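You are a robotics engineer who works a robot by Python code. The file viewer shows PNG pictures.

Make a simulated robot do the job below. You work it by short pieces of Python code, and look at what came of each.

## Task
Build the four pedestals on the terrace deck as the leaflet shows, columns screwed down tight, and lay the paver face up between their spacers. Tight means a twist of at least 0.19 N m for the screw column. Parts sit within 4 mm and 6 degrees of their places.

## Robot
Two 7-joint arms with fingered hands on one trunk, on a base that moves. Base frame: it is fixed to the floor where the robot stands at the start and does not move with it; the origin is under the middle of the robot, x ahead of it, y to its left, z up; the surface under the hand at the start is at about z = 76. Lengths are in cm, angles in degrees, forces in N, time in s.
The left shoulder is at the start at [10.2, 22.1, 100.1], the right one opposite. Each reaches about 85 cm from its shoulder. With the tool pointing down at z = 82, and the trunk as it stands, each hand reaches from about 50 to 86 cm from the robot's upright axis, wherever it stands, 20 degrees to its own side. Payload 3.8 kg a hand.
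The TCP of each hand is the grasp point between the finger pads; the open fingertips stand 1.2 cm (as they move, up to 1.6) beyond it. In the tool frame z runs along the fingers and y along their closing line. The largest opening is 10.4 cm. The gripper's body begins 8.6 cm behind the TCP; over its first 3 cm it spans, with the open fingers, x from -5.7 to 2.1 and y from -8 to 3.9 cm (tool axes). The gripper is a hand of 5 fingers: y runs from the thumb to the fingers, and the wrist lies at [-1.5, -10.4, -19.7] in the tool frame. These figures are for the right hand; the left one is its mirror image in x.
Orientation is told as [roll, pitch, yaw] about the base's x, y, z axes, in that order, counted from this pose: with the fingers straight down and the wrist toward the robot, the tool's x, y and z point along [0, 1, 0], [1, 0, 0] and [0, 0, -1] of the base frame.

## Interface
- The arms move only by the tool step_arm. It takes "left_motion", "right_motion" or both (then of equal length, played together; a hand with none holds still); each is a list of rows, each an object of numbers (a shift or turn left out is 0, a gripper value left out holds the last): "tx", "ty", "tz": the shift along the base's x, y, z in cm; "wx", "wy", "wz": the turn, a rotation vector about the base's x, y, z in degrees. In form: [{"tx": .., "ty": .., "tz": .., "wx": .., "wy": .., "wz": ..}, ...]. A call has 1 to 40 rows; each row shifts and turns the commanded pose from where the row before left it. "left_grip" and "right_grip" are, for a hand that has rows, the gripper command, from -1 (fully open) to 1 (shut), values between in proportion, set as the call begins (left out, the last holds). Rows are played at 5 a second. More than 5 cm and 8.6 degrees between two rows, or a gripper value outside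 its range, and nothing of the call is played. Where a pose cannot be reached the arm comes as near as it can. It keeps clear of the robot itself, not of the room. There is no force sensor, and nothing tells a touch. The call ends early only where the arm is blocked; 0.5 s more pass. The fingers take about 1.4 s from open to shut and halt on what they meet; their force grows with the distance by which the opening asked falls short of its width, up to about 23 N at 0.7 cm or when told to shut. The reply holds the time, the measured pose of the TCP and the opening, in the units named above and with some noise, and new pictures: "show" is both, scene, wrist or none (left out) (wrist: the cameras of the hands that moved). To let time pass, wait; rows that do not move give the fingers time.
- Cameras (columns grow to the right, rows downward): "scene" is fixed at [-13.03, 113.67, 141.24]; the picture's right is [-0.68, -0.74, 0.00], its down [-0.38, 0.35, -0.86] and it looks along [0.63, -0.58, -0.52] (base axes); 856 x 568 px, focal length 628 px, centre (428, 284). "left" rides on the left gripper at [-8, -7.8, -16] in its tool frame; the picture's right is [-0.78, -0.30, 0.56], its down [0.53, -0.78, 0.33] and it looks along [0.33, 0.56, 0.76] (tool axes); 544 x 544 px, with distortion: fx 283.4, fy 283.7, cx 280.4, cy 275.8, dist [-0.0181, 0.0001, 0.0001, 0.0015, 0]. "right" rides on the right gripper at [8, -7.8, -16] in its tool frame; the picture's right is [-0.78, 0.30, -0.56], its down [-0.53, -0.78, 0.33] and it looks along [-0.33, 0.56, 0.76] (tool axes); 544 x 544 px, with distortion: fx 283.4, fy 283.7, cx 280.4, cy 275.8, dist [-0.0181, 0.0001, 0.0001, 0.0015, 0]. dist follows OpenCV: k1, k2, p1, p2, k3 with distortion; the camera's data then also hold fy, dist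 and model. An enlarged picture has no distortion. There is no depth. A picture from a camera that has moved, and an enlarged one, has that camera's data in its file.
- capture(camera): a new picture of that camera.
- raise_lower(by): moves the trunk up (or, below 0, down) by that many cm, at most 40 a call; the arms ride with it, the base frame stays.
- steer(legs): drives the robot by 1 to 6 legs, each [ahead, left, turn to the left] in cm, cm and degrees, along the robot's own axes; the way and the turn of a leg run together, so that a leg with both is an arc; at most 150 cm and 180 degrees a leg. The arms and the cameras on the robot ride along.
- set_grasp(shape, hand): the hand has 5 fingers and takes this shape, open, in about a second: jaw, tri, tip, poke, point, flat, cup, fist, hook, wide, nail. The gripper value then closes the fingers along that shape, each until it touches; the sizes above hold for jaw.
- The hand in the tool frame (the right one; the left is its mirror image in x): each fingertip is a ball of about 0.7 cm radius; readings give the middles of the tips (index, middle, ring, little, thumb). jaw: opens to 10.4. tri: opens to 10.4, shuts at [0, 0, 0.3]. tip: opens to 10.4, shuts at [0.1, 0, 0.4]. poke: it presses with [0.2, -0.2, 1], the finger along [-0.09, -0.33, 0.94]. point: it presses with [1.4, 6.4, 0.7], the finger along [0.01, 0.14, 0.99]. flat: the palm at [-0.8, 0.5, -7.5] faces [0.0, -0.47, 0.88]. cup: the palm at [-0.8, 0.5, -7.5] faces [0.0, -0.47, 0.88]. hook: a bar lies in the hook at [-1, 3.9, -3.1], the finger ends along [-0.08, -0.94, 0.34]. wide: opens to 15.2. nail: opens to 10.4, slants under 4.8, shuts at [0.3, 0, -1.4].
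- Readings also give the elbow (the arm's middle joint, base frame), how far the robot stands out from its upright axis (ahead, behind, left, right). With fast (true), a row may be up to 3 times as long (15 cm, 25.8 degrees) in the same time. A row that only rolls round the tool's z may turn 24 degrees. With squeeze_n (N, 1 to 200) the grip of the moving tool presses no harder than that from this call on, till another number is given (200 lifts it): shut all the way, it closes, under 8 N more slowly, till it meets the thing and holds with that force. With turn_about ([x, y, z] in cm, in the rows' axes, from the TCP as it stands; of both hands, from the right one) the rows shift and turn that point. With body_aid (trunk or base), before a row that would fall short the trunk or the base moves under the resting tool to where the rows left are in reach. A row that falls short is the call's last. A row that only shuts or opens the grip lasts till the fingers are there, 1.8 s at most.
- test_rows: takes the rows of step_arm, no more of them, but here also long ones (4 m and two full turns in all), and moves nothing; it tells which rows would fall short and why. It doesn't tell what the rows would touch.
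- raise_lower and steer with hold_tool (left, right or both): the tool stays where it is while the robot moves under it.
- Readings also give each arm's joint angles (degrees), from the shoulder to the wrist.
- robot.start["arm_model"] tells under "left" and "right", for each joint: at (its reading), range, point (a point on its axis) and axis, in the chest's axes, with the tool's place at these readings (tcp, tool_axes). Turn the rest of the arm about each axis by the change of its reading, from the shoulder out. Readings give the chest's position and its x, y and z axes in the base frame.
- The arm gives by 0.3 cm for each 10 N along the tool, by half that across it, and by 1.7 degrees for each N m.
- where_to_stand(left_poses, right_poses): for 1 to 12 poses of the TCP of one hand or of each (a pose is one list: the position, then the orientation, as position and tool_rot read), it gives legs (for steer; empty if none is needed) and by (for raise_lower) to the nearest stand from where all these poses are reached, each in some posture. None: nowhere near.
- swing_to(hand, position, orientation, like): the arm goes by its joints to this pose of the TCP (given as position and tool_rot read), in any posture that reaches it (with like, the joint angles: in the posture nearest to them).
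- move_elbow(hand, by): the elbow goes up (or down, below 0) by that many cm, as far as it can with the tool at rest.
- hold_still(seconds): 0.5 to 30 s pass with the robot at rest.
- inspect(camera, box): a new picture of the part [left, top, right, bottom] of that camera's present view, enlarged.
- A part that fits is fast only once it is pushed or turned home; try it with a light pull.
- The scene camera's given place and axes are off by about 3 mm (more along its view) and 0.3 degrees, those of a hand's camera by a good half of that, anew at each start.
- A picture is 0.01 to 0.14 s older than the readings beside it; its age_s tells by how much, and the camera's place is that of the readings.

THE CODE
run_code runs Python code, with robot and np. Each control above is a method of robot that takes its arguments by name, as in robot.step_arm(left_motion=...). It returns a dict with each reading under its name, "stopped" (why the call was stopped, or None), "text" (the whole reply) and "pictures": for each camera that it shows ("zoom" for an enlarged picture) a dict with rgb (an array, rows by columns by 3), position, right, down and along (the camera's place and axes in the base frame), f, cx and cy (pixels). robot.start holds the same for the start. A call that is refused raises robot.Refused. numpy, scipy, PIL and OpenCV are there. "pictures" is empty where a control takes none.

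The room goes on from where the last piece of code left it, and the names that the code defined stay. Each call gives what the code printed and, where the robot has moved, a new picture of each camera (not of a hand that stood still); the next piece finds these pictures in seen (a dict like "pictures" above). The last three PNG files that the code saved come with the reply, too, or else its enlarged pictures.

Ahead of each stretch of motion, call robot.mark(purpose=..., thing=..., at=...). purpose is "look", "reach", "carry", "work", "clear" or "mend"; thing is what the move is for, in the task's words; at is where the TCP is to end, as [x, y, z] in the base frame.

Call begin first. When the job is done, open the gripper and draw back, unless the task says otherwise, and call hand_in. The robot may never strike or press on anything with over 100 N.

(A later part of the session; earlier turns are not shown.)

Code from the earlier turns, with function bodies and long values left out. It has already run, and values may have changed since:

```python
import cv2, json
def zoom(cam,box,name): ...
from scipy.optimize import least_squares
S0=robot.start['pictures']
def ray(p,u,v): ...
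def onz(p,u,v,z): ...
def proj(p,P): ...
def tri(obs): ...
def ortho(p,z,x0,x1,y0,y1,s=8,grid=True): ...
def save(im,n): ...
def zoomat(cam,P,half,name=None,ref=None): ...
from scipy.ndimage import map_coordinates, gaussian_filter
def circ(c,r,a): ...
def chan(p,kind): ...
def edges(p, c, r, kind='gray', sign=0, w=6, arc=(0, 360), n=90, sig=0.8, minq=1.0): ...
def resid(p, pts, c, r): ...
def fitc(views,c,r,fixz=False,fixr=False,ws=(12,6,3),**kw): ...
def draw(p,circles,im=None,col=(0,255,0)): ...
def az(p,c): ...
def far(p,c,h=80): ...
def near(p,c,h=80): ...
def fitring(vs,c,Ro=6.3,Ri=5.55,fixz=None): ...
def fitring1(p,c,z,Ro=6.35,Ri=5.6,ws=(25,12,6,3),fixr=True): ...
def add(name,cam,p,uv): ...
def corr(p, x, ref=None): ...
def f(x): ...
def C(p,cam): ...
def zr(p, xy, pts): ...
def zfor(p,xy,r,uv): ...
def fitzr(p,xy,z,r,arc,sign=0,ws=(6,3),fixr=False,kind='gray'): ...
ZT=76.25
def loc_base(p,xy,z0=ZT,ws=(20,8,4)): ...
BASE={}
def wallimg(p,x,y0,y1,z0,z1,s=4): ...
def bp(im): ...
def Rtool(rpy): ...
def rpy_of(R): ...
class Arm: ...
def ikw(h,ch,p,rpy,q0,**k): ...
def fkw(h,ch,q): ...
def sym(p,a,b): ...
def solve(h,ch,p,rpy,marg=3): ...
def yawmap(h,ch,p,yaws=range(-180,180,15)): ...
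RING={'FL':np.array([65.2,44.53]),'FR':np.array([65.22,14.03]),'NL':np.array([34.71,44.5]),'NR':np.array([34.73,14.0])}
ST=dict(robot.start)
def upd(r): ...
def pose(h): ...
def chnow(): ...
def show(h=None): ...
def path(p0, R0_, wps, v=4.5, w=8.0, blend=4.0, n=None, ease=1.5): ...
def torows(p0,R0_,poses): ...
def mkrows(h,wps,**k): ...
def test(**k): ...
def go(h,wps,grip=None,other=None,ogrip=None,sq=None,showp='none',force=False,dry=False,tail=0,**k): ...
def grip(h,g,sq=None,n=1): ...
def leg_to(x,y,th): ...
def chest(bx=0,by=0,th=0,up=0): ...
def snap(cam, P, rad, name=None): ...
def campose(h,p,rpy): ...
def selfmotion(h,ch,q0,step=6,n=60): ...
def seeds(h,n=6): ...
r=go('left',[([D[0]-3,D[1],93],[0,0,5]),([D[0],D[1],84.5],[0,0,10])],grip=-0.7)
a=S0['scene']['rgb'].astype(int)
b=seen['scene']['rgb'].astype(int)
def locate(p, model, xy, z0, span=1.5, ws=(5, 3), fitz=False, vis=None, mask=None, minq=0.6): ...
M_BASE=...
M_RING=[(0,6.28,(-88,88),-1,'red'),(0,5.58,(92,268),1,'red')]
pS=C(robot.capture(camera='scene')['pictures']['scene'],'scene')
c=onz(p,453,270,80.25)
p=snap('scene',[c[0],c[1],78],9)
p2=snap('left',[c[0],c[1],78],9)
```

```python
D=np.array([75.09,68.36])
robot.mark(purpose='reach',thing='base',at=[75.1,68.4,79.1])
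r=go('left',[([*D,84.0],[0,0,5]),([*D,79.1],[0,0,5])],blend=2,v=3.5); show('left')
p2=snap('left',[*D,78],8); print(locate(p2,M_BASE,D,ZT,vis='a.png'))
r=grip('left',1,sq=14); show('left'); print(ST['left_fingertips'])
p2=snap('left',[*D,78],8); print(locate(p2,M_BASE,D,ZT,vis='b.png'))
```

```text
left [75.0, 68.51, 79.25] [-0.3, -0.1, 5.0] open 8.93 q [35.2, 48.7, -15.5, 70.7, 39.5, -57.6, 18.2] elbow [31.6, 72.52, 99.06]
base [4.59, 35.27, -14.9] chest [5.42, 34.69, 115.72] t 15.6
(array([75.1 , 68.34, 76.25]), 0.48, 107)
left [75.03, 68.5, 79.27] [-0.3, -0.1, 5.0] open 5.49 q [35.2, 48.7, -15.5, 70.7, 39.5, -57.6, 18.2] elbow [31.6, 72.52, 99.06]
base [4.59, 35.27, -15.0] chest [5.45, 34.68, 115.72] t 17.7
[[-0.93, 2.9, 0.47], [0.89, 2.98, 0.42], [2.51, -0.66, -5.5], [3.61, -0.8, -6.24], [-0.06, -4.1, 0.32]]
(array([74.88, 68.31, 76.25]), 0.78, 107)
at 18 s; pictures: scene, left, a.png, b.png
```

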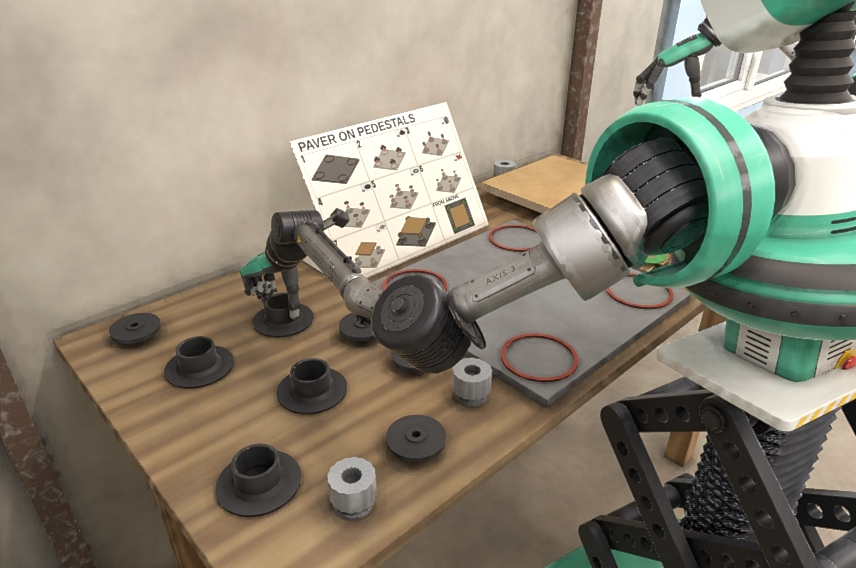

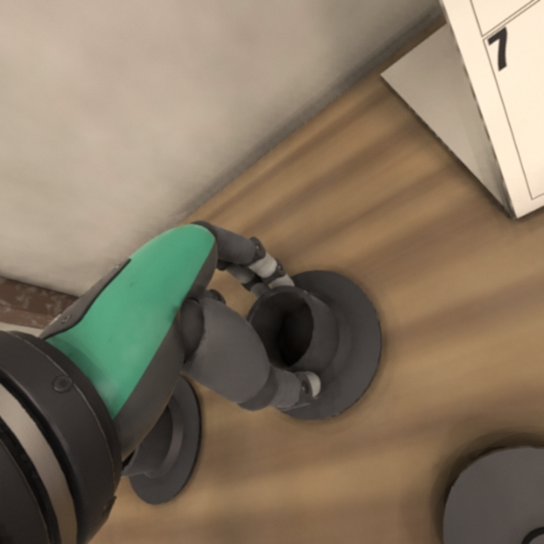

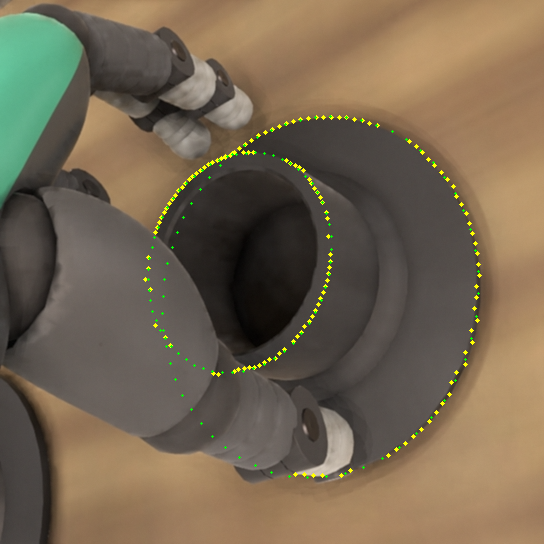

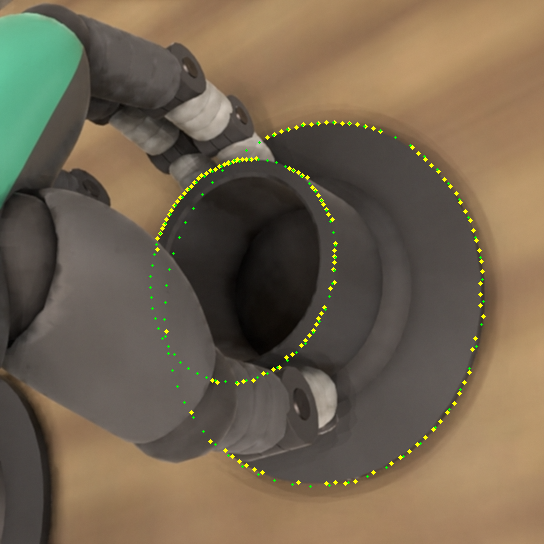

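```python
def tipsw(h):
    p,R=pose(h); return np.array(ST[h+'_fingertips'])@R.T+p
p=snap('scene',[*D,78],8); print(locate(p,M_BASE,D,ZT,vis='a.png'))
p2=snap('left',[*D,78],6)
for pp,n in ((p,'b.png'),(p2,'c.png')):
    im=pp['rgb'].copy()
    for t in tipsw('left')[[0,1,4]]:
        u,v=proj(pp,t)[0]; d=(t-pp['position'])@pp['along']; cv2.circle(im,(int(u),int(v)),int(0.7*pp['f']/d),(0,255,0),1)
    save(im,n)
print(tipsw('left'))
```

```text
(array([74.88, 68.28, 76.25]), 0.33, 156)
[[78.   67.82 78.81]
 [77.92 69.64 78.85]
 [74.14 70.97 84.76]
 [73.9  72.06 85.49]
 [70.95 68.08 78.94]]
at 18 s; pictures: a.png, b.png, c.png
```

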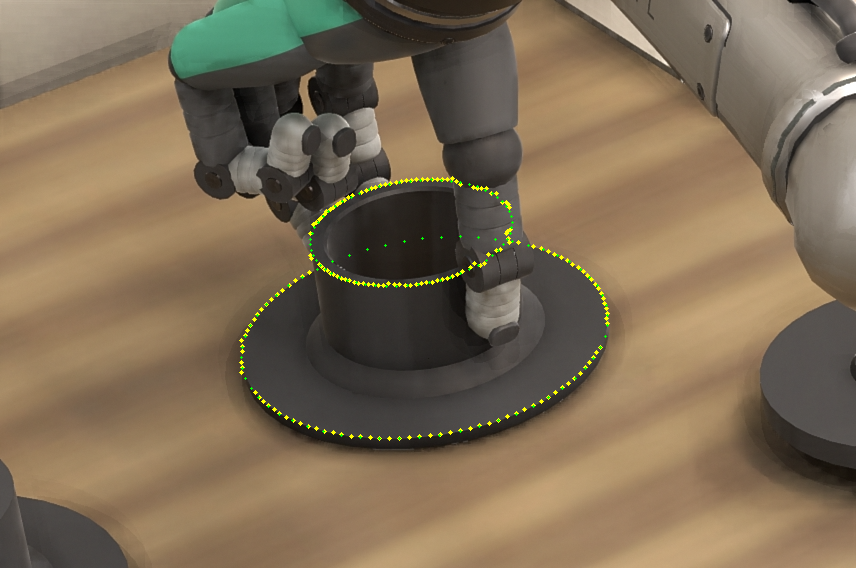

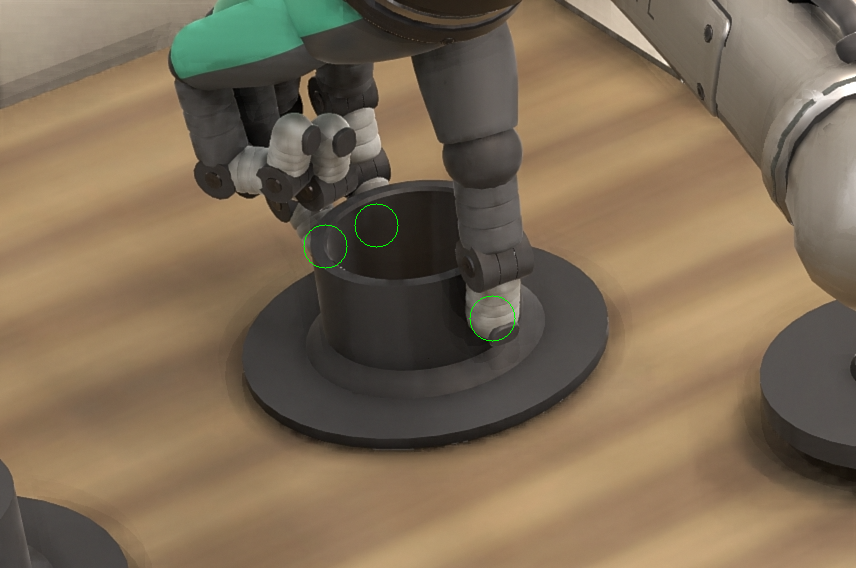

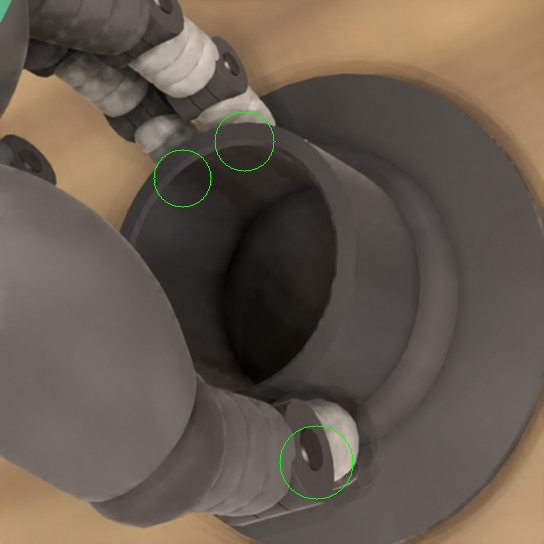

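```python
def inhand(h,P):
    p,R=pose(h); return R.T@(np.array(P)-p)
def tcp_for(off,P,rpy): return np.array(P,float)-Rtool(rpy)@off
off=inhand('left',[74.88,68.3,ZT]); print(off)
T=tcp_for(off,[*RING['FR'],77.85],[0,0,-45])
robot.mark(purpose='carry',thing='base',at=T.round(1).tolist())
p0,_=pose('left')
r=go('left',[(p0+[0,0,6.5],None),([66,54,86.5],[0,0,-10]),(T+[0,0,5.5],[0,0,-45]),(T+[0,0,1.8],None)],blend=4); show('left'); print(ST['left_fingertips'])
def frame(ax):
    ax=ax/np.linalg.norm(ax); e1=np.array([1.,0,0])-ax*ax[0]; e1/=np.linalg.norm(e1); return np.array([e1,np.cross(ax,e1),ax]).T
def tp(p,X,ax):
    # the picture seen from a frame with origin X and z along ax
    F=frame(np.array(ax,float)); q=dict(p); q['position']=F.T@(p['position']-X)
    for k in('right','down','along'): q[k]=F.T@p[k]
    return q
def locate5(ps_,model,X,ax=(0,0,1),ws=(8,4,3),vis=None,zsig=0.15,tsig=3.0,minq=0.6):
    X0=np.array(X,float); x=np.r_[X0,ax[0]/ax[2],ax[1]/ax[2]]; x0=x.copy()
    if isinstance(ps_,dict): ps_=[ps_]
    for w in ws:
        E=[]
        for p in ps_:
            q=tp(p,x[:3],[x[3],x[4],1]); a0=az(q,[0,0,0])
            for dz,r,arc,sg,kind in model:
                e=edges(q,np.array([0,0,dz]),r,kind,sg,w,(a0+arc[0],a0+arc[1]),int((arc[1]-arc[0])/3),minq=minq)
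                if len(e)>3: E.append((p,e,dz,r))
        def f(x): return np.concatenate([resid(tp(p,x[:3],[x[3],x[4],1]),e,np.array([0,0,dz]),r) for p,e,dz,r in E]+[[(x[2]-X0[2])/zsig*3],np.degrees(x[3:]-x0[3:])/tsig*3])
        s=least_squares(f,x,loss='cauchy',f_scale=.7,x_scale=[1,1,1,.1,.1]); x=s.x
    if vis:
        p=ps_[0]; im=p['rgb'].copy()
        for pp,e,dz,r in E:
            if pp is p:
                for u,v in e: cv2.circle(im,(int(u),int(v)),2,(255,255,0),-1)
        draw(tp(p,x[:3],[x[3],x[4],1]),[([0,0,m[0]],m[1]) for m in model],im); save(im,vis)
    ax=np.array([x[3],x[4],1]); ax/=np.linalg.norm(ax)
    return x[:3],ax,round(float(np.median(np.abs(s.fun))),2),int((np.abs(s.fun)<1.5).sum())
def outw(h,off):
    p,R=pose(h); return p+R@off
X=outw('left',off); print('expected',X)
pl=snap('left',X+[0,0,1],9); pr=snap('right',X+[0,0,1],9)
for pp,n in ((pl,'a.png'),(pr,'b.png')):
    print(locate5(pp,M_BASE,X,vis=n)); print('ring',locate(pp,M_RING,RING['FR'],78.27,span=.6))
```

```text
[-0.17 -0.17  3.02]
left [65.75, 13.88, 82.52] [0.0, 0.1, -44.9] open 4.91 q [60.8, 1.8, -46.5, 60.4, 31.0, -63.1, 9.6] elbow [38.22, 47.59, 99.0]
base [4.59, 35.27, -14.9] chest [5.37, 34.62, 115.67] t 21.4
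[[-0.93, 2.82, 0.4], [0.88, 2.79, 0.45], [2.44, -0.49, -6.49], [3.69, -0.68, -6.97], [0.04, -3.92, 0.24]]
expected [65.5  13.88 79.5 ]
(array([65.56, 13.89, 79.52]), array([ 0.  , -0.01,  1.  ]), 0.41, 123)
ring (array([65.16, 13.9 , 78.27]), 0.23, 67)
(array([65.49, 14.12, 79.43]), array([ 0.01, -0.  ,  1.  ]), 0.22, 153)
ring (array([65.03, 14.04, 78.27]), 0.24, 76)
at 21 s; pictures: scene, left, a.png, b.png
```

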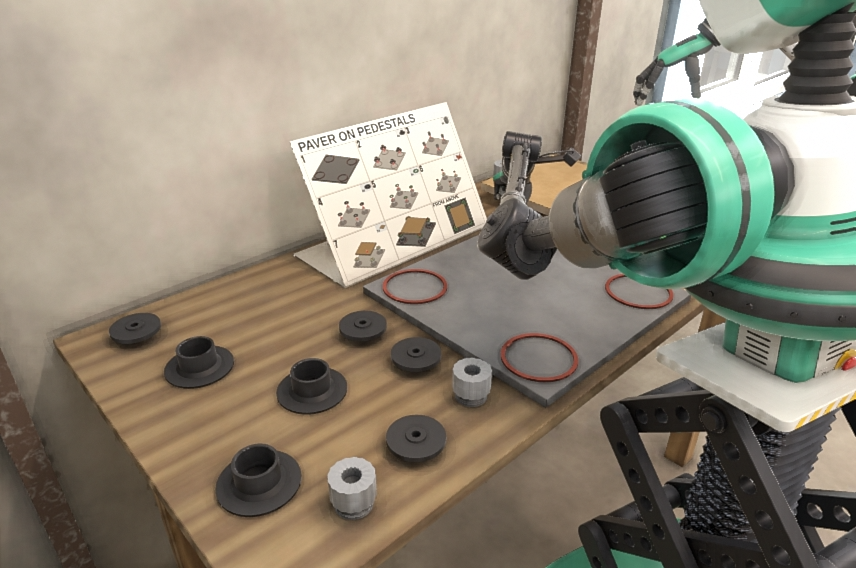

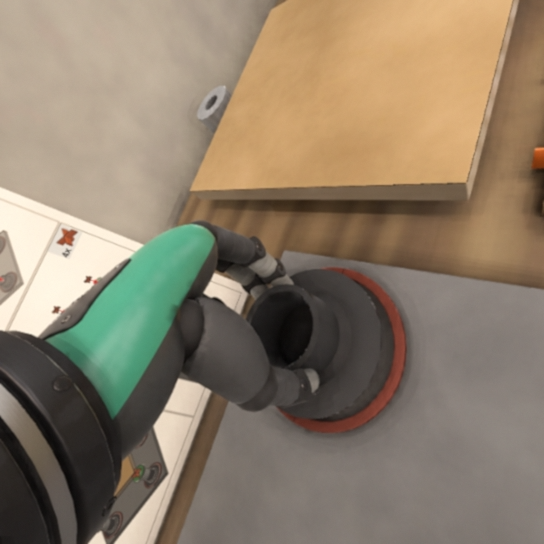

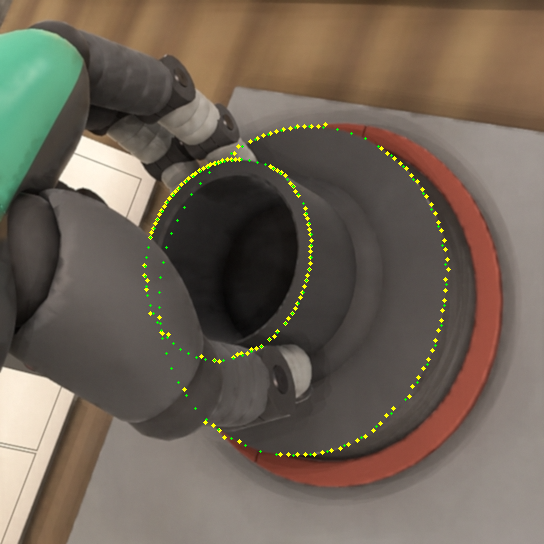

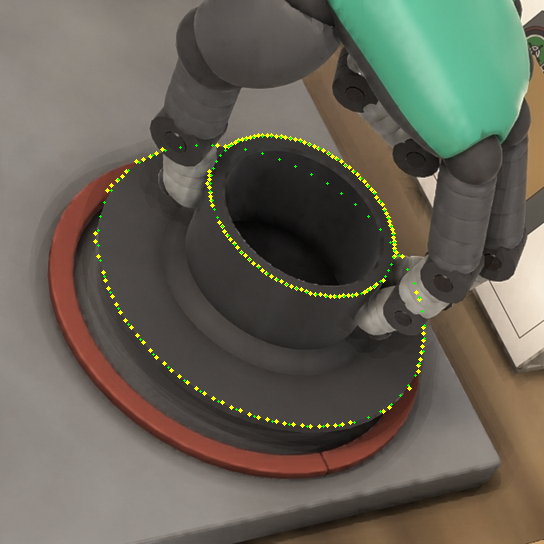

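```python
def rel(h,steps,grip=None,sq=None,**k):
    rows=[dict(zip(('tx','ty','tz','wx','wy','wz'),[round(float(x),4) for x in s])) for s in steps]
    a={h+'_motion':rows}
    if grip is not None: a[h+'_grip']=grip
    if sq is not None: a['squeeze_n']=sq
    return upd(robot.step_arm(**a,**k))
def chk_base(k,cams,vis=True):
    X=outw('left',off); out=[]
    for cam,n in zip(cams,('a.png','b.png','c.png')):
        pp=snap(cam,X+[0,0,1],9)
        b=locate5(pp,M_BASE,X,vis=n if vis else None); g=locate(pp,M_RING,RING[k],78.27,span=.6)
        print(cam,'base',b,'ring',g,'-> shift',g[0][:2]-b[0][:2]); out.append((g[0][:2]-b[0][:2],b[0][2]))
    return out
r=rel('left',[(-.3,-.02,-.5),(-.13,-.01,-.45)]); show('left')
o=chk_base('FR',['left','right'])
```

```text
left [65.19, 13.88, 81.73] [0.1, -0.1, -44.8] open 4.91 q [60.0, 2.7, -48.3, 61.3, 31.3, -62.0, 11.0] elbow [38.16, 47.96, 98.88]
base [4.59, 35.27, -15.0] chest [5.41, 34.62, 115.68] t 22.1
left base (array([65.02, 13.75, 78.68]), array([ 0.01, -0.  ,  1.  ]), 0.6, 116) ring (array([65.17, 13.8 , 78.27]), 0.27, 76) -> shift [0.15 0.06]
right base (array([64.96, 14.08, 78.58]), array([ 0.01, -0.01,  1.  ]), 0.25, 145) ring (array([65.03, 14.04, 78.27]), 0.25, 86) -> shift [ 0.06 -0.04]
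at 22 s; pictures: scene, left, a.png, b.png
```

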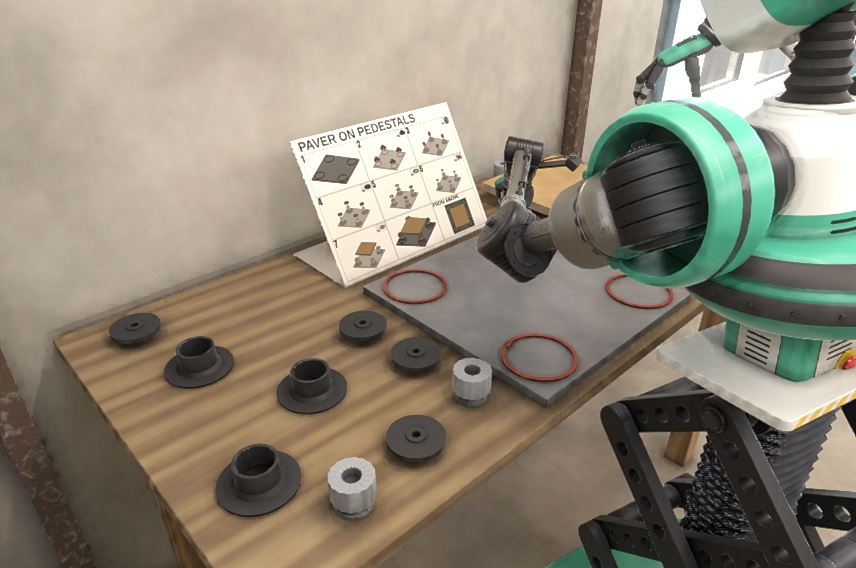

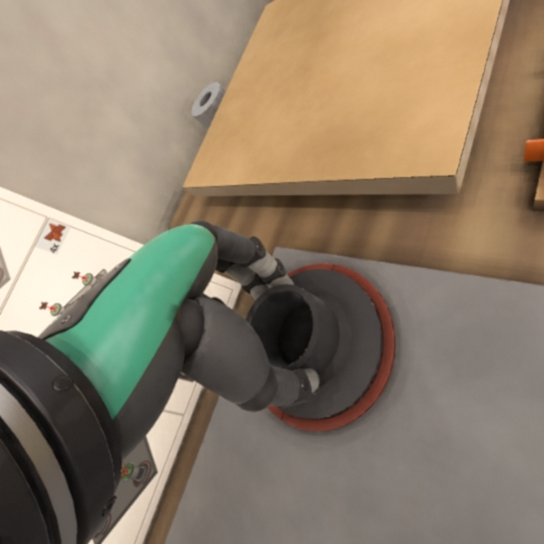

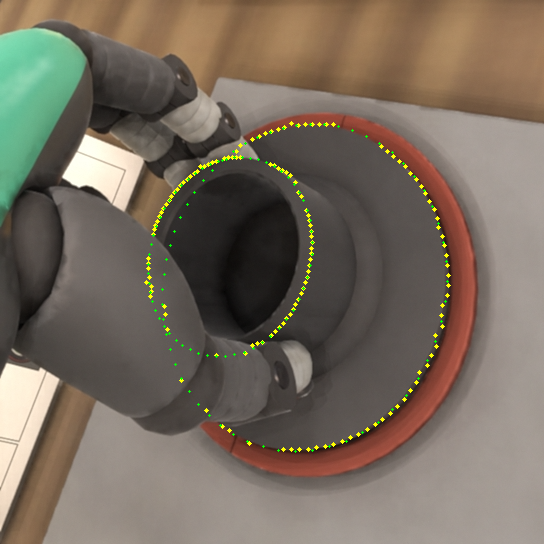

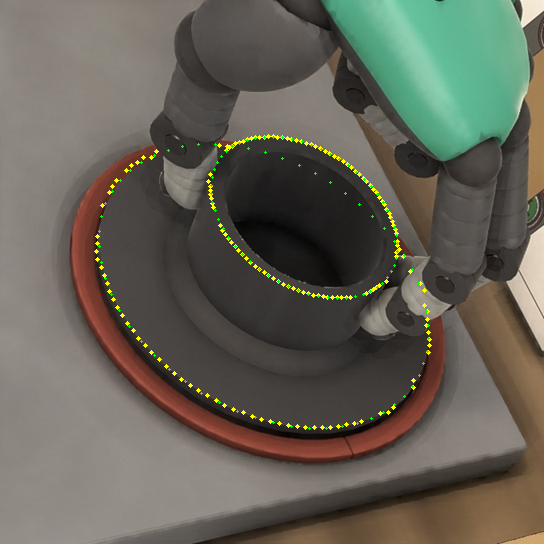

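```python
r=rel('left',[(.08,0,-.3),(0,0,-.35),(0,0,-.35)]); show('left'); print(ST['left_fingertips'])
o=chk_base('FR',['left','right'])
```

```text
left [65.22, 13.82, 80.84] [0.1, -0.2, -44.8] open 4.92 q [59.8, 2.4, -48.3, 60.0, 31.1, -60.7, 10.5] elbow [37.97, 47.67, 98.91]
base [4.59, 35.27, -14.9] chest [5.29, 34.79, 115.77] t 23.0
[[-0.93, 2.82, 0.4], [0.88, 2.79, 0.45], [2.44, -0.49, -6.49], [3.69, -0.68, -6.97], [0.04, -3.92, 0.24]]
left base (array([65.23, 13.76, 77.96]), array([-0.01,  0.01,  1.  ]), 0.49, 103) ring (array([65.28, 13.83, 78.27]), 0.49, 70) -> shift [0.05 0.08]
right base (array([64.68, 13.67, 78.51]), array([0.01, 0.01, 1.  ]), 0.26, 156) ring (array([65.03, 14.05, 78.27]), 0.23, 89) -> shift [0.35 0.38]
at 23 s; pictures: scene, left, a.png, b.png
```

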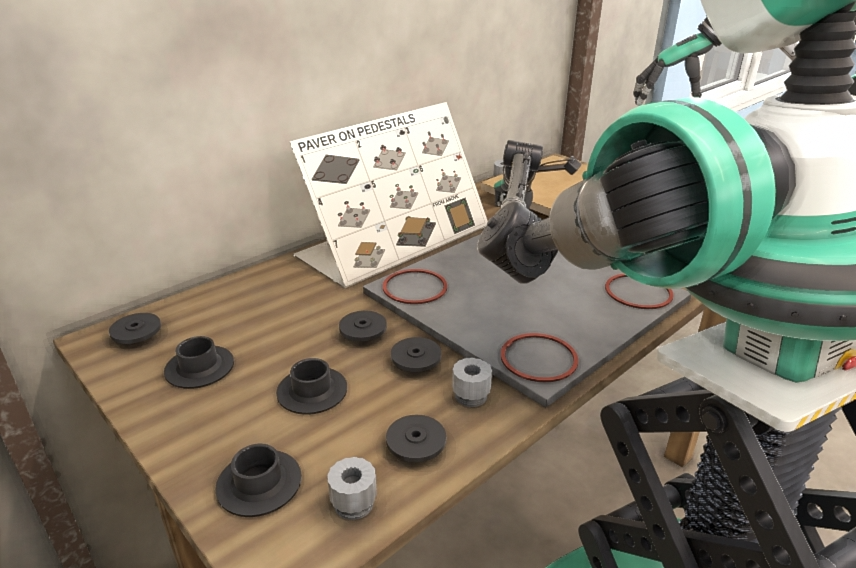

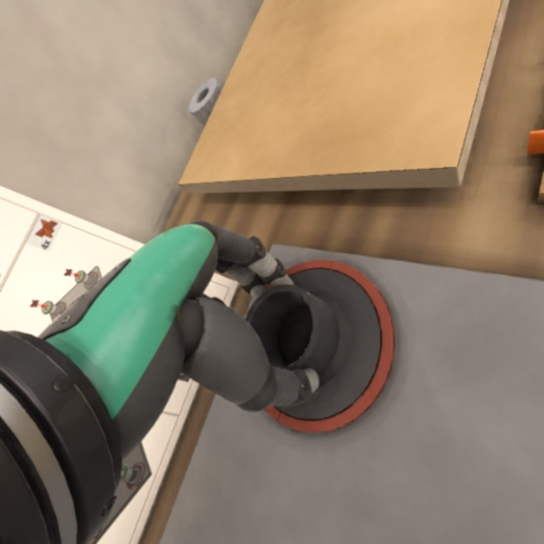

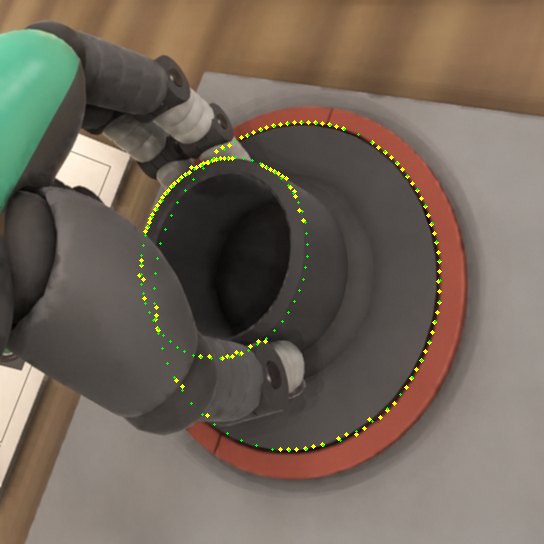

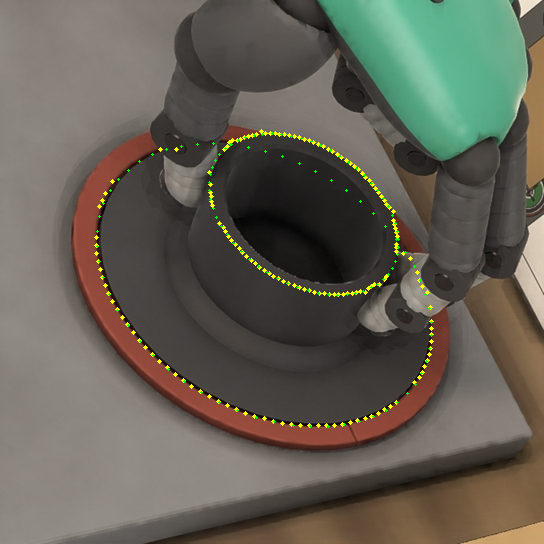

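```python
M_TUBE=[(4.0,2.98,(-80,80),0,'gray'),(4.0,2.98,(100,260),0,'gray')]
def tubez(pp,xy,z=77.85):
    # height of the base from its tube top, with its xy free only across the view
    r=locate(pp,M_TUBE,xy,z,span=0,ws=(8,4,3)); o=pp['position']; v=r[0]+[0,0,4]-o; t=((np.array(xy)-o[:2])@v[:2])/(v[:2]@v[:2]); return (o+t*v-[0,0,4]).round(2),r[1:]
xyR=[65.03,14.05]
print(tubez(snap('right',[*xyR,79],9),xyR))
robot.mark(purpose='work',thing='base',at=[65.2,13.8,80.5])
r=rel('left',[(0,0,-.2),(0,0,-.2)]); show('left'); print(tubez(snap('right',[*xyR,79],9),xyR))
r=rel('left',[(0,0,.45),(0,0,.45)]); show('left'); print(tubez(snap('right',[*xyR,79],9,'a.png'),xyR))
```

```text
(array([65.04, 14.04, 78.01]), (0.41, 89))
left [65.22, 13.81, 80.95] [0.1, -0.5, -44.8] open 5.0 q [59.6, 2.4, -48.3, 60.0, 31.0, -60.5, 10.6] elbow [38.0, 47.7, 98.65]
base [4.59, 35.27, -15.0] chest [5.25, 34.81, 115.77] t 23.6
(array([65.17, 13.91, 78.08]), (0.29, 88))
left [65.29, 13.92, 81.3] [0.2, -0.1, -44.8] open 4.99 q [59.9, 2.5, -48.2, 60.5, 31.2, -61.4, 10.6] elbow [38.0, 47.74, 98.9]
base [4.59, 35.26, -15.0] chest [5.34, 34.76, 115.75] t 24.6
(array([64.95, 14.13, 77.87]), (0.67, 46))
at 25 s; pictures: scene, left, a.png
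```

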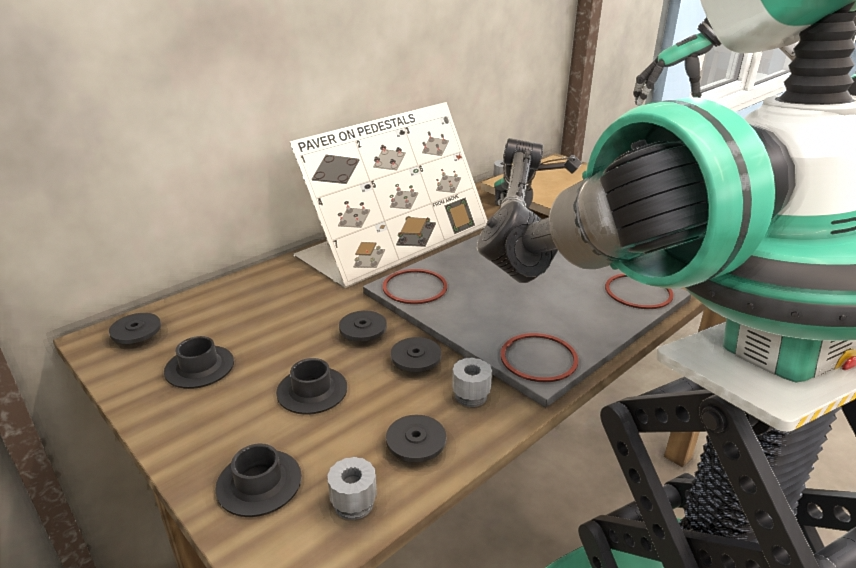

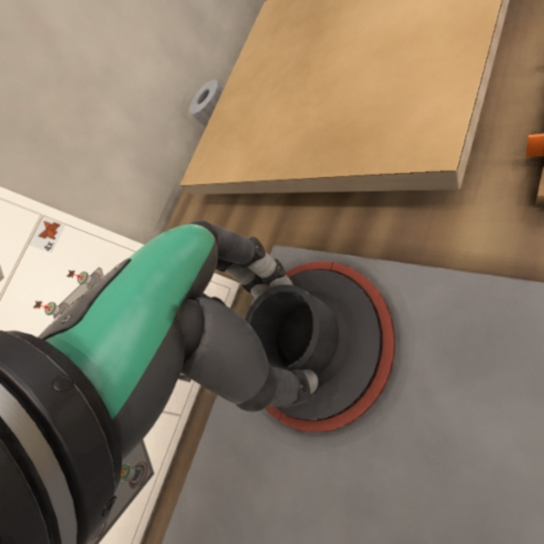

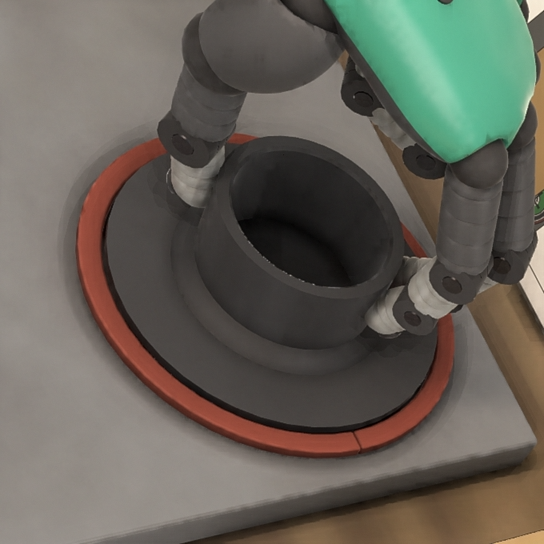

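```python
r=rel('left',[(0,0,-.3),(0,0,-.22)]); show('left')
robot.mark(purpose='clear',thing='base',at=[65.2,14,87])
r=grip('left',-0.7); show('left')
p0,_=pose('left')
p=snap('scene',[*BASE['C'],78],9); c=locate(p,M_BASE,BASE['C'],ZT); print(c); Cc=c[0][:2]
robot.mark(purpose='reach',thing='base',at=[*map(float,Cc),79.0])
r=go('left',[(p0+[0,0,6.5],None),([64,40,88],[0,0,-15]),([*Cc,87],[0,0,20]),([*Cc,83.5],None)],blend=4); show('left')
print(tubez(snap('right',[*xyR,79],9,'a.png'),xyR))
print(locate(snap('left',[*Cc,78],9),M_BASE,Cc,ZT,vis='b.png'),locate(snap('scene',[*Cc,78],9),M_BASE,Cc,ZT))
```

```text
left [65.25, 13.88, 80.96] [0.2, -0.1, -44.8] open 4.99 q [59.8, 2.2, -48.2, 59.7, 31.2, -60.8, 10.3] elbow [38.47, 47.84, 98.85]
base [4.59, 35.27, -14.9] chest [5.28, 34.79, 115.77] t 25.2
left [65.22, 13.89, 80.79] [0.2, -0.1, -44.8] open 8.84 q [59.5, 2.4, -48.3, 59.9, 31.0, -60.7, 10.4] elbow [37.84, 47.78, 98.99]
base [4.59, 35.27, -15.0] chest [5.39, 34.63, 115.77] t 26.9
(array([72.36, 85.74, 76.25]), 0.26, 186)
left [72.32, 85.75, 83.67] [-0.1, 0.2, 19.9] open 8.84 q [31.6, 60.0, -5.1, 61.3, 47.0, -58.3, 14.9] elbow [29.66, 76.97, 102.65]
base [4.59, 35.27, -15.0] chest [5.33, 34.74, 115.66] t 31.4
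(array([65.07, 14.01, 78.23]), (0.52, 93))
(array([72.34, 85.87, 76.25]), 0.35, 141) (array([72.36, 85.75, 76.25]), 0.26, 184)
at 31 s; pictures: scene, left, a.png, b.png
```

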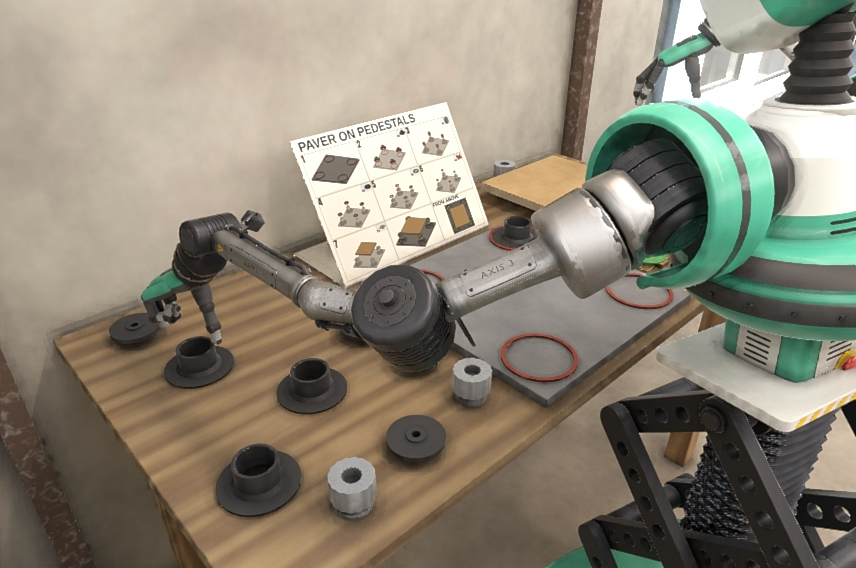

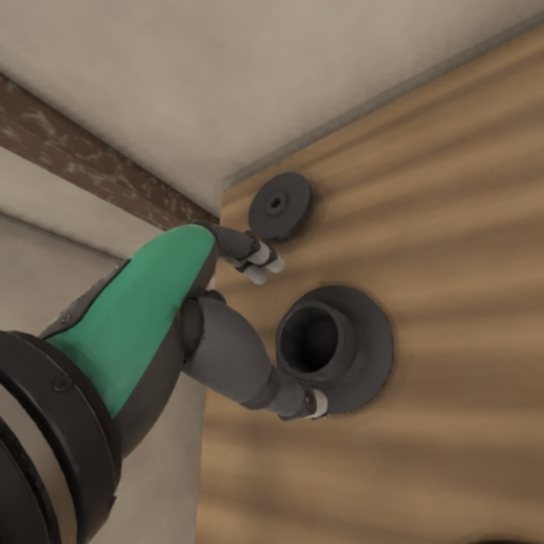

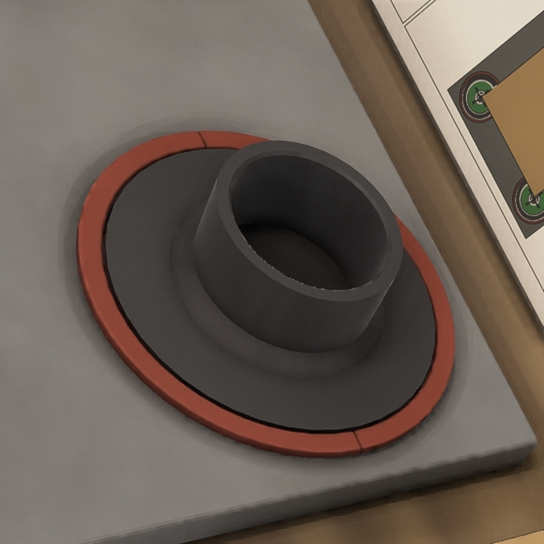

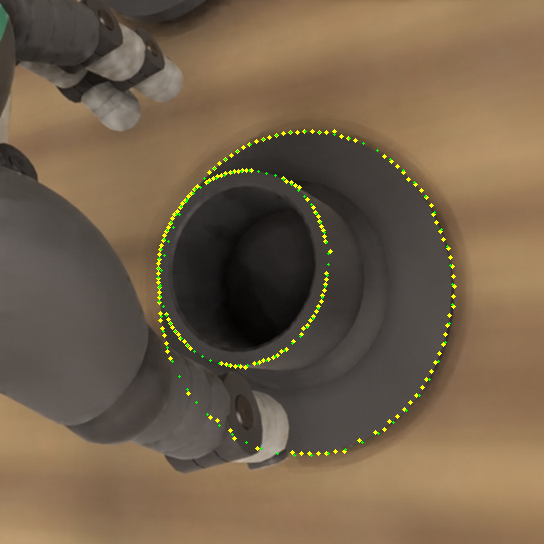

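```python
pr=snap('right',[*xyR,79],7); ps_=snap('scene',[*RING['FR'],79],7)
save(pr['rgb'],'c.png')
a=locate(pr,M_TUBE,xyR,77.85,span=.8,vis='a.png'); b=locate(ps_,M_TUBE,RING['FR'],77.85,span=.8,vis='b.png'); print(a,b)
print(locate(pr,M_RING,xyR,78.27,span=.5),locate(ps_,M_RING,xyR,78.27,span=.5))
print(tri([(pr,*proj(pr,a[0]+[0,0,4])[0]),(ps_,*proj(ps_,b[0]+[0,0,4])[0])]))
```

```text
(array([65.32, 14.26, 77.85]), 0.65, 92) (array([65.5 , 13.79, 77.85]), 0.38, 94)
(array([65.19, 14.12, 78.27]), 0.26, 104) (array([65.25, 14.02, 78.27]), 0.25, 61)
(array([65.21, 14.14, 82.04]), [0.01, 0.01])
at 31 s; pictures: c.png, a.png, b.png
```

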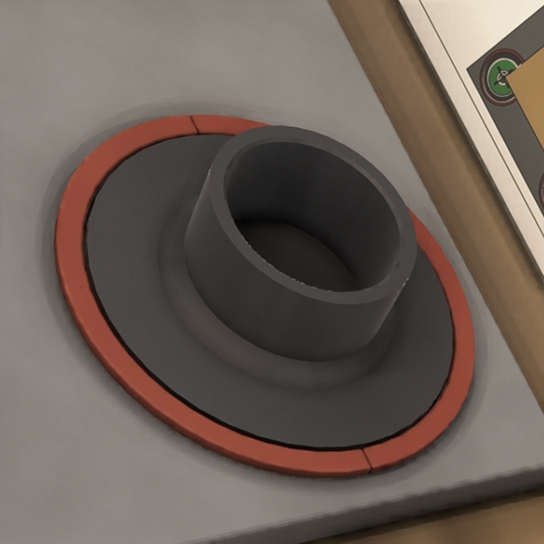

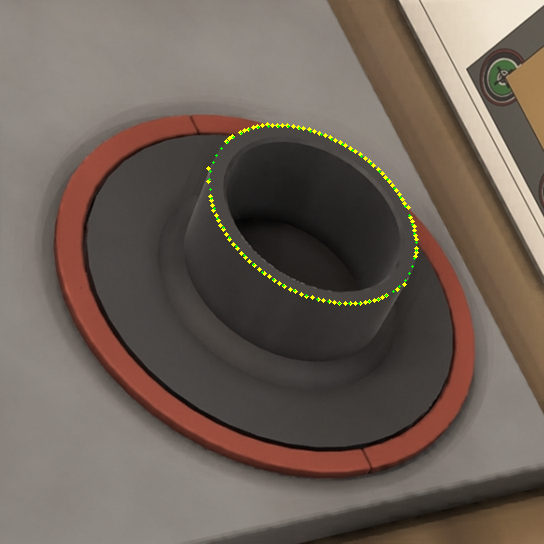

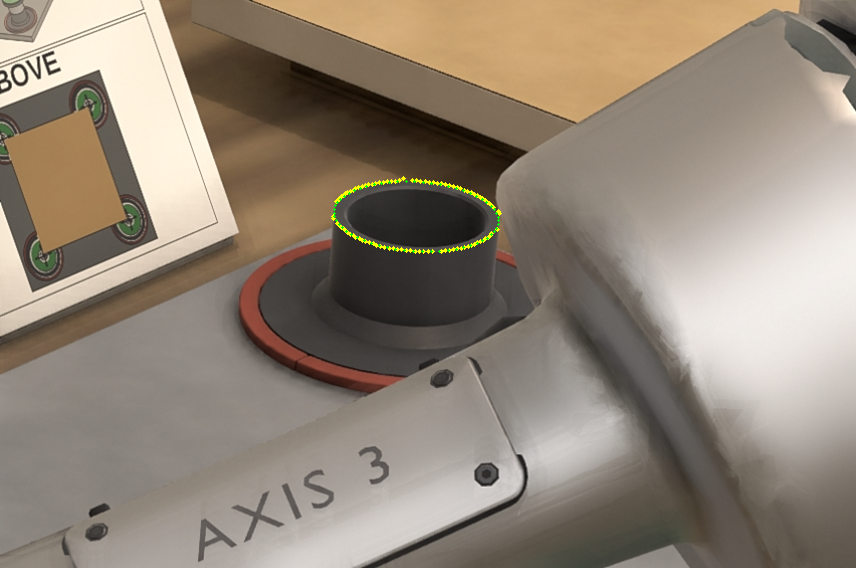

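```python
pl=snap('left',[*Cc,78],8); ps_=snap('scene',[*Cc,78],8)
def tri_circ(views,model,xy,z,dz):
    ob=[]
    for pp in views:
        a=locate(pp,model,xy,z,span=.6); ob.append((pp,*proj(pp,a[0]+[0,0,dz])[0]))
    return tri(ob)
print('tube top C',tri_circ([pl,ps_],M_TUBE,Cc,ZT,4))
print('flange top C',tri_circ([pl,ps_],[M_BASE[0],M_BASE[1],M_BASE[4]],Cc,ZT,.3))
p=snap('scene',[*RING['NL'],78],7,'a.png'); g=locate(p,M_RING,RING['NL'],78.27,span=.5); print(g)
a0=az(p,g[0])
for z in (77.8,77.9,78.0): print('inner wall foot',fitzr(p,g[0][:2],z,5.55,(a0-60,a0+60),sign=1,kind='red',fixr=True))
p=snap('scene',[39,40,78],2.5,'b.png')
```

```text
tube top C (array([72.31, 85.8 , 80.31]), [0.04, 0.04])
flange top C (array([72.28, 85.82, 76.65]), [0.05, 0.05])
(array([34.72, 44.48, 78.27]), 0.24, 117)
inner wall foot (np.float64(77.92), np.float64(5.55), np.float64(0.23), 50)
inner wall foot (np.float64(77.92), np.float64(5.55), np.float64(0.23), 50)
inner wall foot (np.float64(77.92), np.float64(5.55), np.float64(0.22), 50)
at 31 s; pictures: a.png, b.png
```

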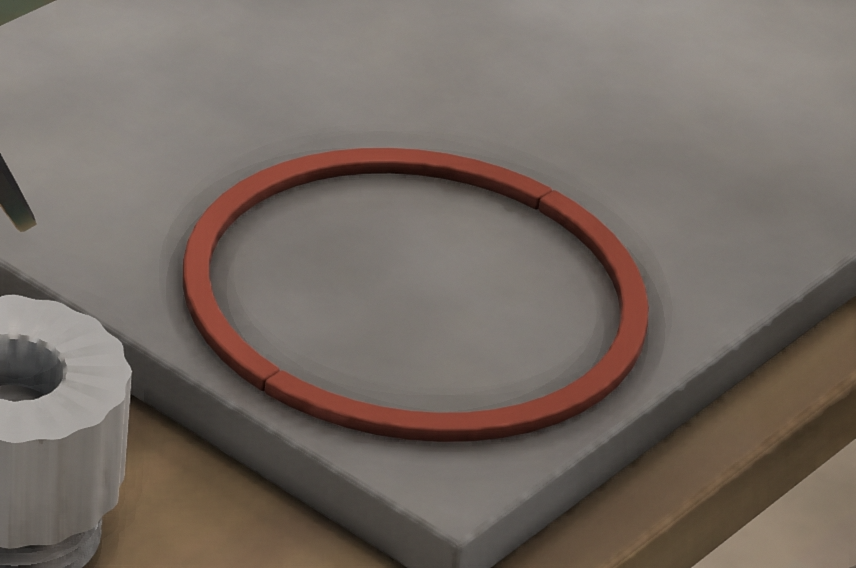

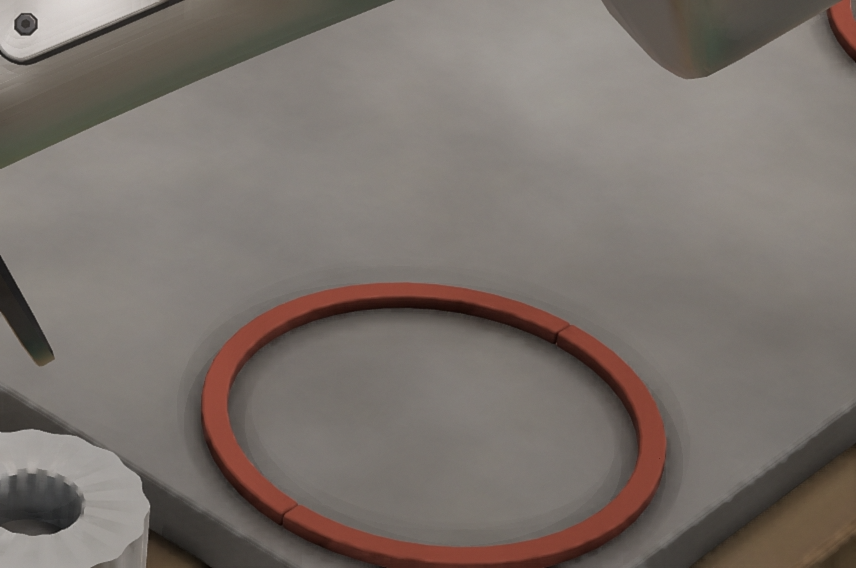

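```python
ZT=76.3; ZD=77.92
M_BASE=[(0.35,5.5,(30,100),1,'gray'),(0.35,5.5,(-100,-30),1,'gray'),(4.0,2.98,(-80,80),0,'gray'),(4.0,2.98,(100,260),0,'gray'),(0.35,5.5,(110,250),0,'gray')]
def pick_base(xy):
    global off
    p0,R=pose('left'); xy=np.array(xy)+0.15*R[:2,1]
    go('left',[([*xy,79.2],None)],v=3)
    grip('left',1,sq=14); show('left')
    c=locate(snap('left',[*xy,78],8),M_BASE,xy,ZT,span=.8); off=inhand('left',c[0]); print('held',c,off)
def hover_base(k,via,yaw,cams=('left',)):
    T=tcp_for(off,[*RING[k],ZD],[0,0,yaw]); p0,_=pose('left')
    robot.mark(purpose='carry',thing='base',at=T.round(1).tolist())
    go('left',[(p0+[0,0,via[0]],None)]+via[1:]+[(T+[0,0,5],[0,0,yaw]),(T+[0,0,1.1],None)],blend=4); show('left')
    return chk_base(k,cams)
pick_base([72.35,85.8])
o=hover_base('FL',[7,([67,62,86.5],[0,0,0])],-15,('left','right'))
```

```text
left [72.4, 85.85, 79.06] [0.0, 0.1, 19.9] open 5.34 q [31.9, 56.3, -6.5, 55.9, 45.5, -52.7, 13.0] elbow [30.36, 76.16, 101.04]
base [4.59, 35.27, -15.0] chest [5.34, 34.74, 115.66] t 34.4
held (array([72.54, 85.93, 76.3 ]), 0.84, 95) [0.03 0.17 2.76]
left [65.06, 44.44, 81.69] [-0.3, -0.2, -15.1] open 4.97 q [31.6, 41.9, -26.8, 103.5, 30.3, -71.4, 30.6] elbow [30.67, 69.63, 95.44]
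base [4.59, 35.27, -15.0] chest [5.36, 34.73, 115.61] t 37.6
left base (array([65.46, 44.55, 78.89]), array([-0.  ,  0.02,  1.  ]), 0.41, 122) ring (array([65.28, 44.58, 78.27]), 0.22, 73) -> shift [-0.19  0.03]
right base (array([65.27, 44.45, 78.93]), array([0.  , 0.01, 1.  ]), 0.2, 163) ring (array([65.14, 44.55, 78.27]), 0.27, 81) -> shift [-0.12  0.1 ]
at 38 s; pictures: scene, left, a.png, b.png
```

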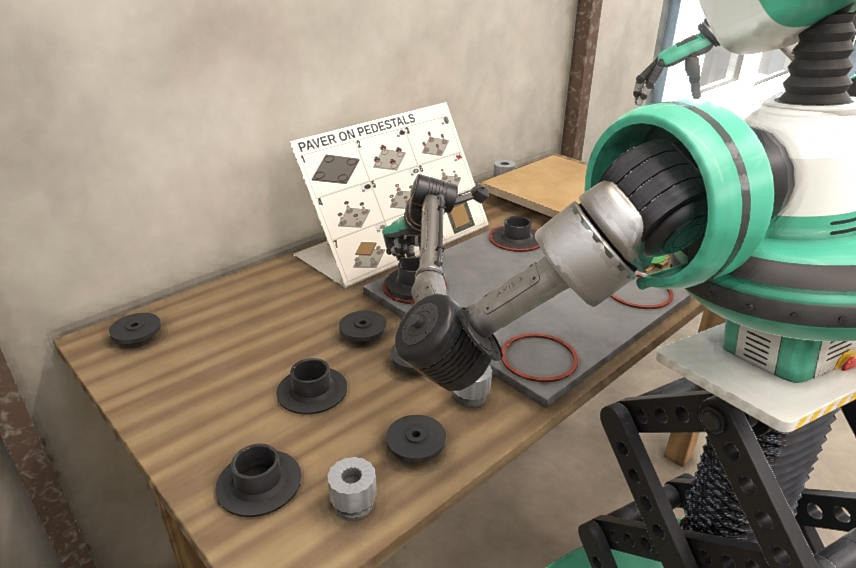

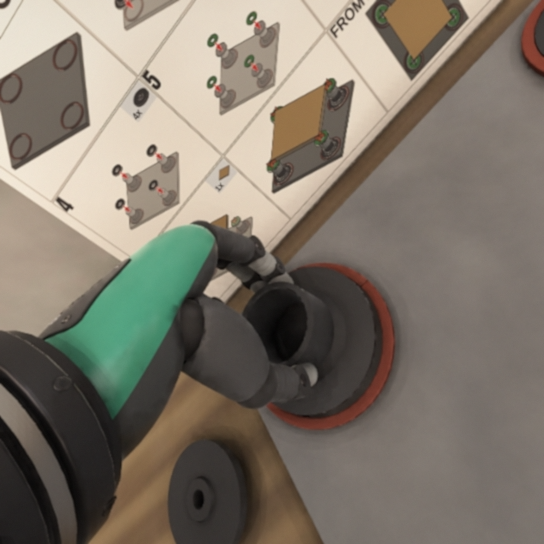

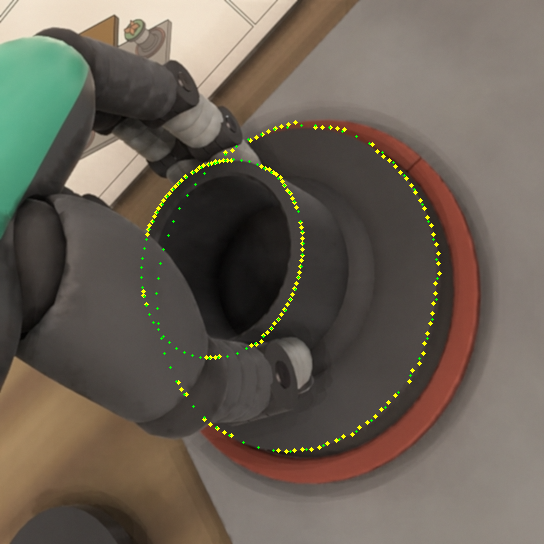

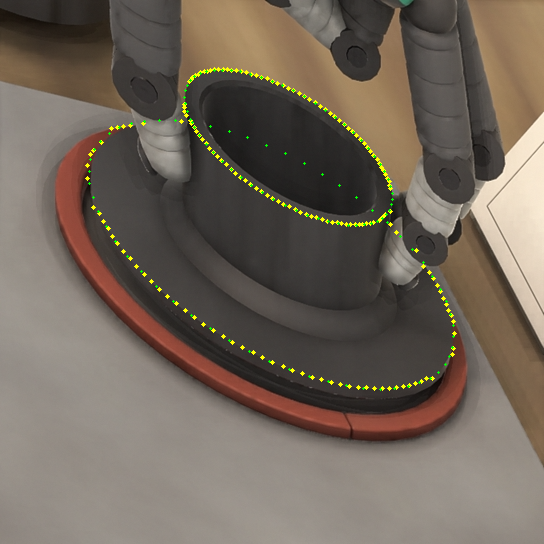

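```python
r=rel('left',[(-.15,.06,-.35),(0,0,-.4),(0,0,-.4)]); show('left')
for cam,n in (('left','a.png'),('right','b.png')):
    pp=snap(cam,[*RING['FL'],79],8,n); g=locate(pp,M_RING,RING['FL'],78.27,span=.5); print(cam,g,tubez(pp,g[0][:2],ZD))
```

```text
left [65.07, 44.45, 80.91] [-0.3, -0.4, -15.1] open 4.93 q [30.7, 41.8, -26.9, 103.1, 29.6, -70.0, 30.7] elbow [30.55, 69.86, 94.78]
base [4.58, 35.26, -15.0] chest [5.11, 34.62, 115.67] t 38.5
left (array([65.22, 44.6 , 78.27]), 0.24, 72) (array([65.23, 44.59, 78.08]), (0.43, 46))
right (array([65.22, 44.36, 78.27]), 0.25, 72) (array([65.2 , 44.37, 78.08]), (0.3, 51))
at 38 s; pictures: scene, left, a.png, b.png
```

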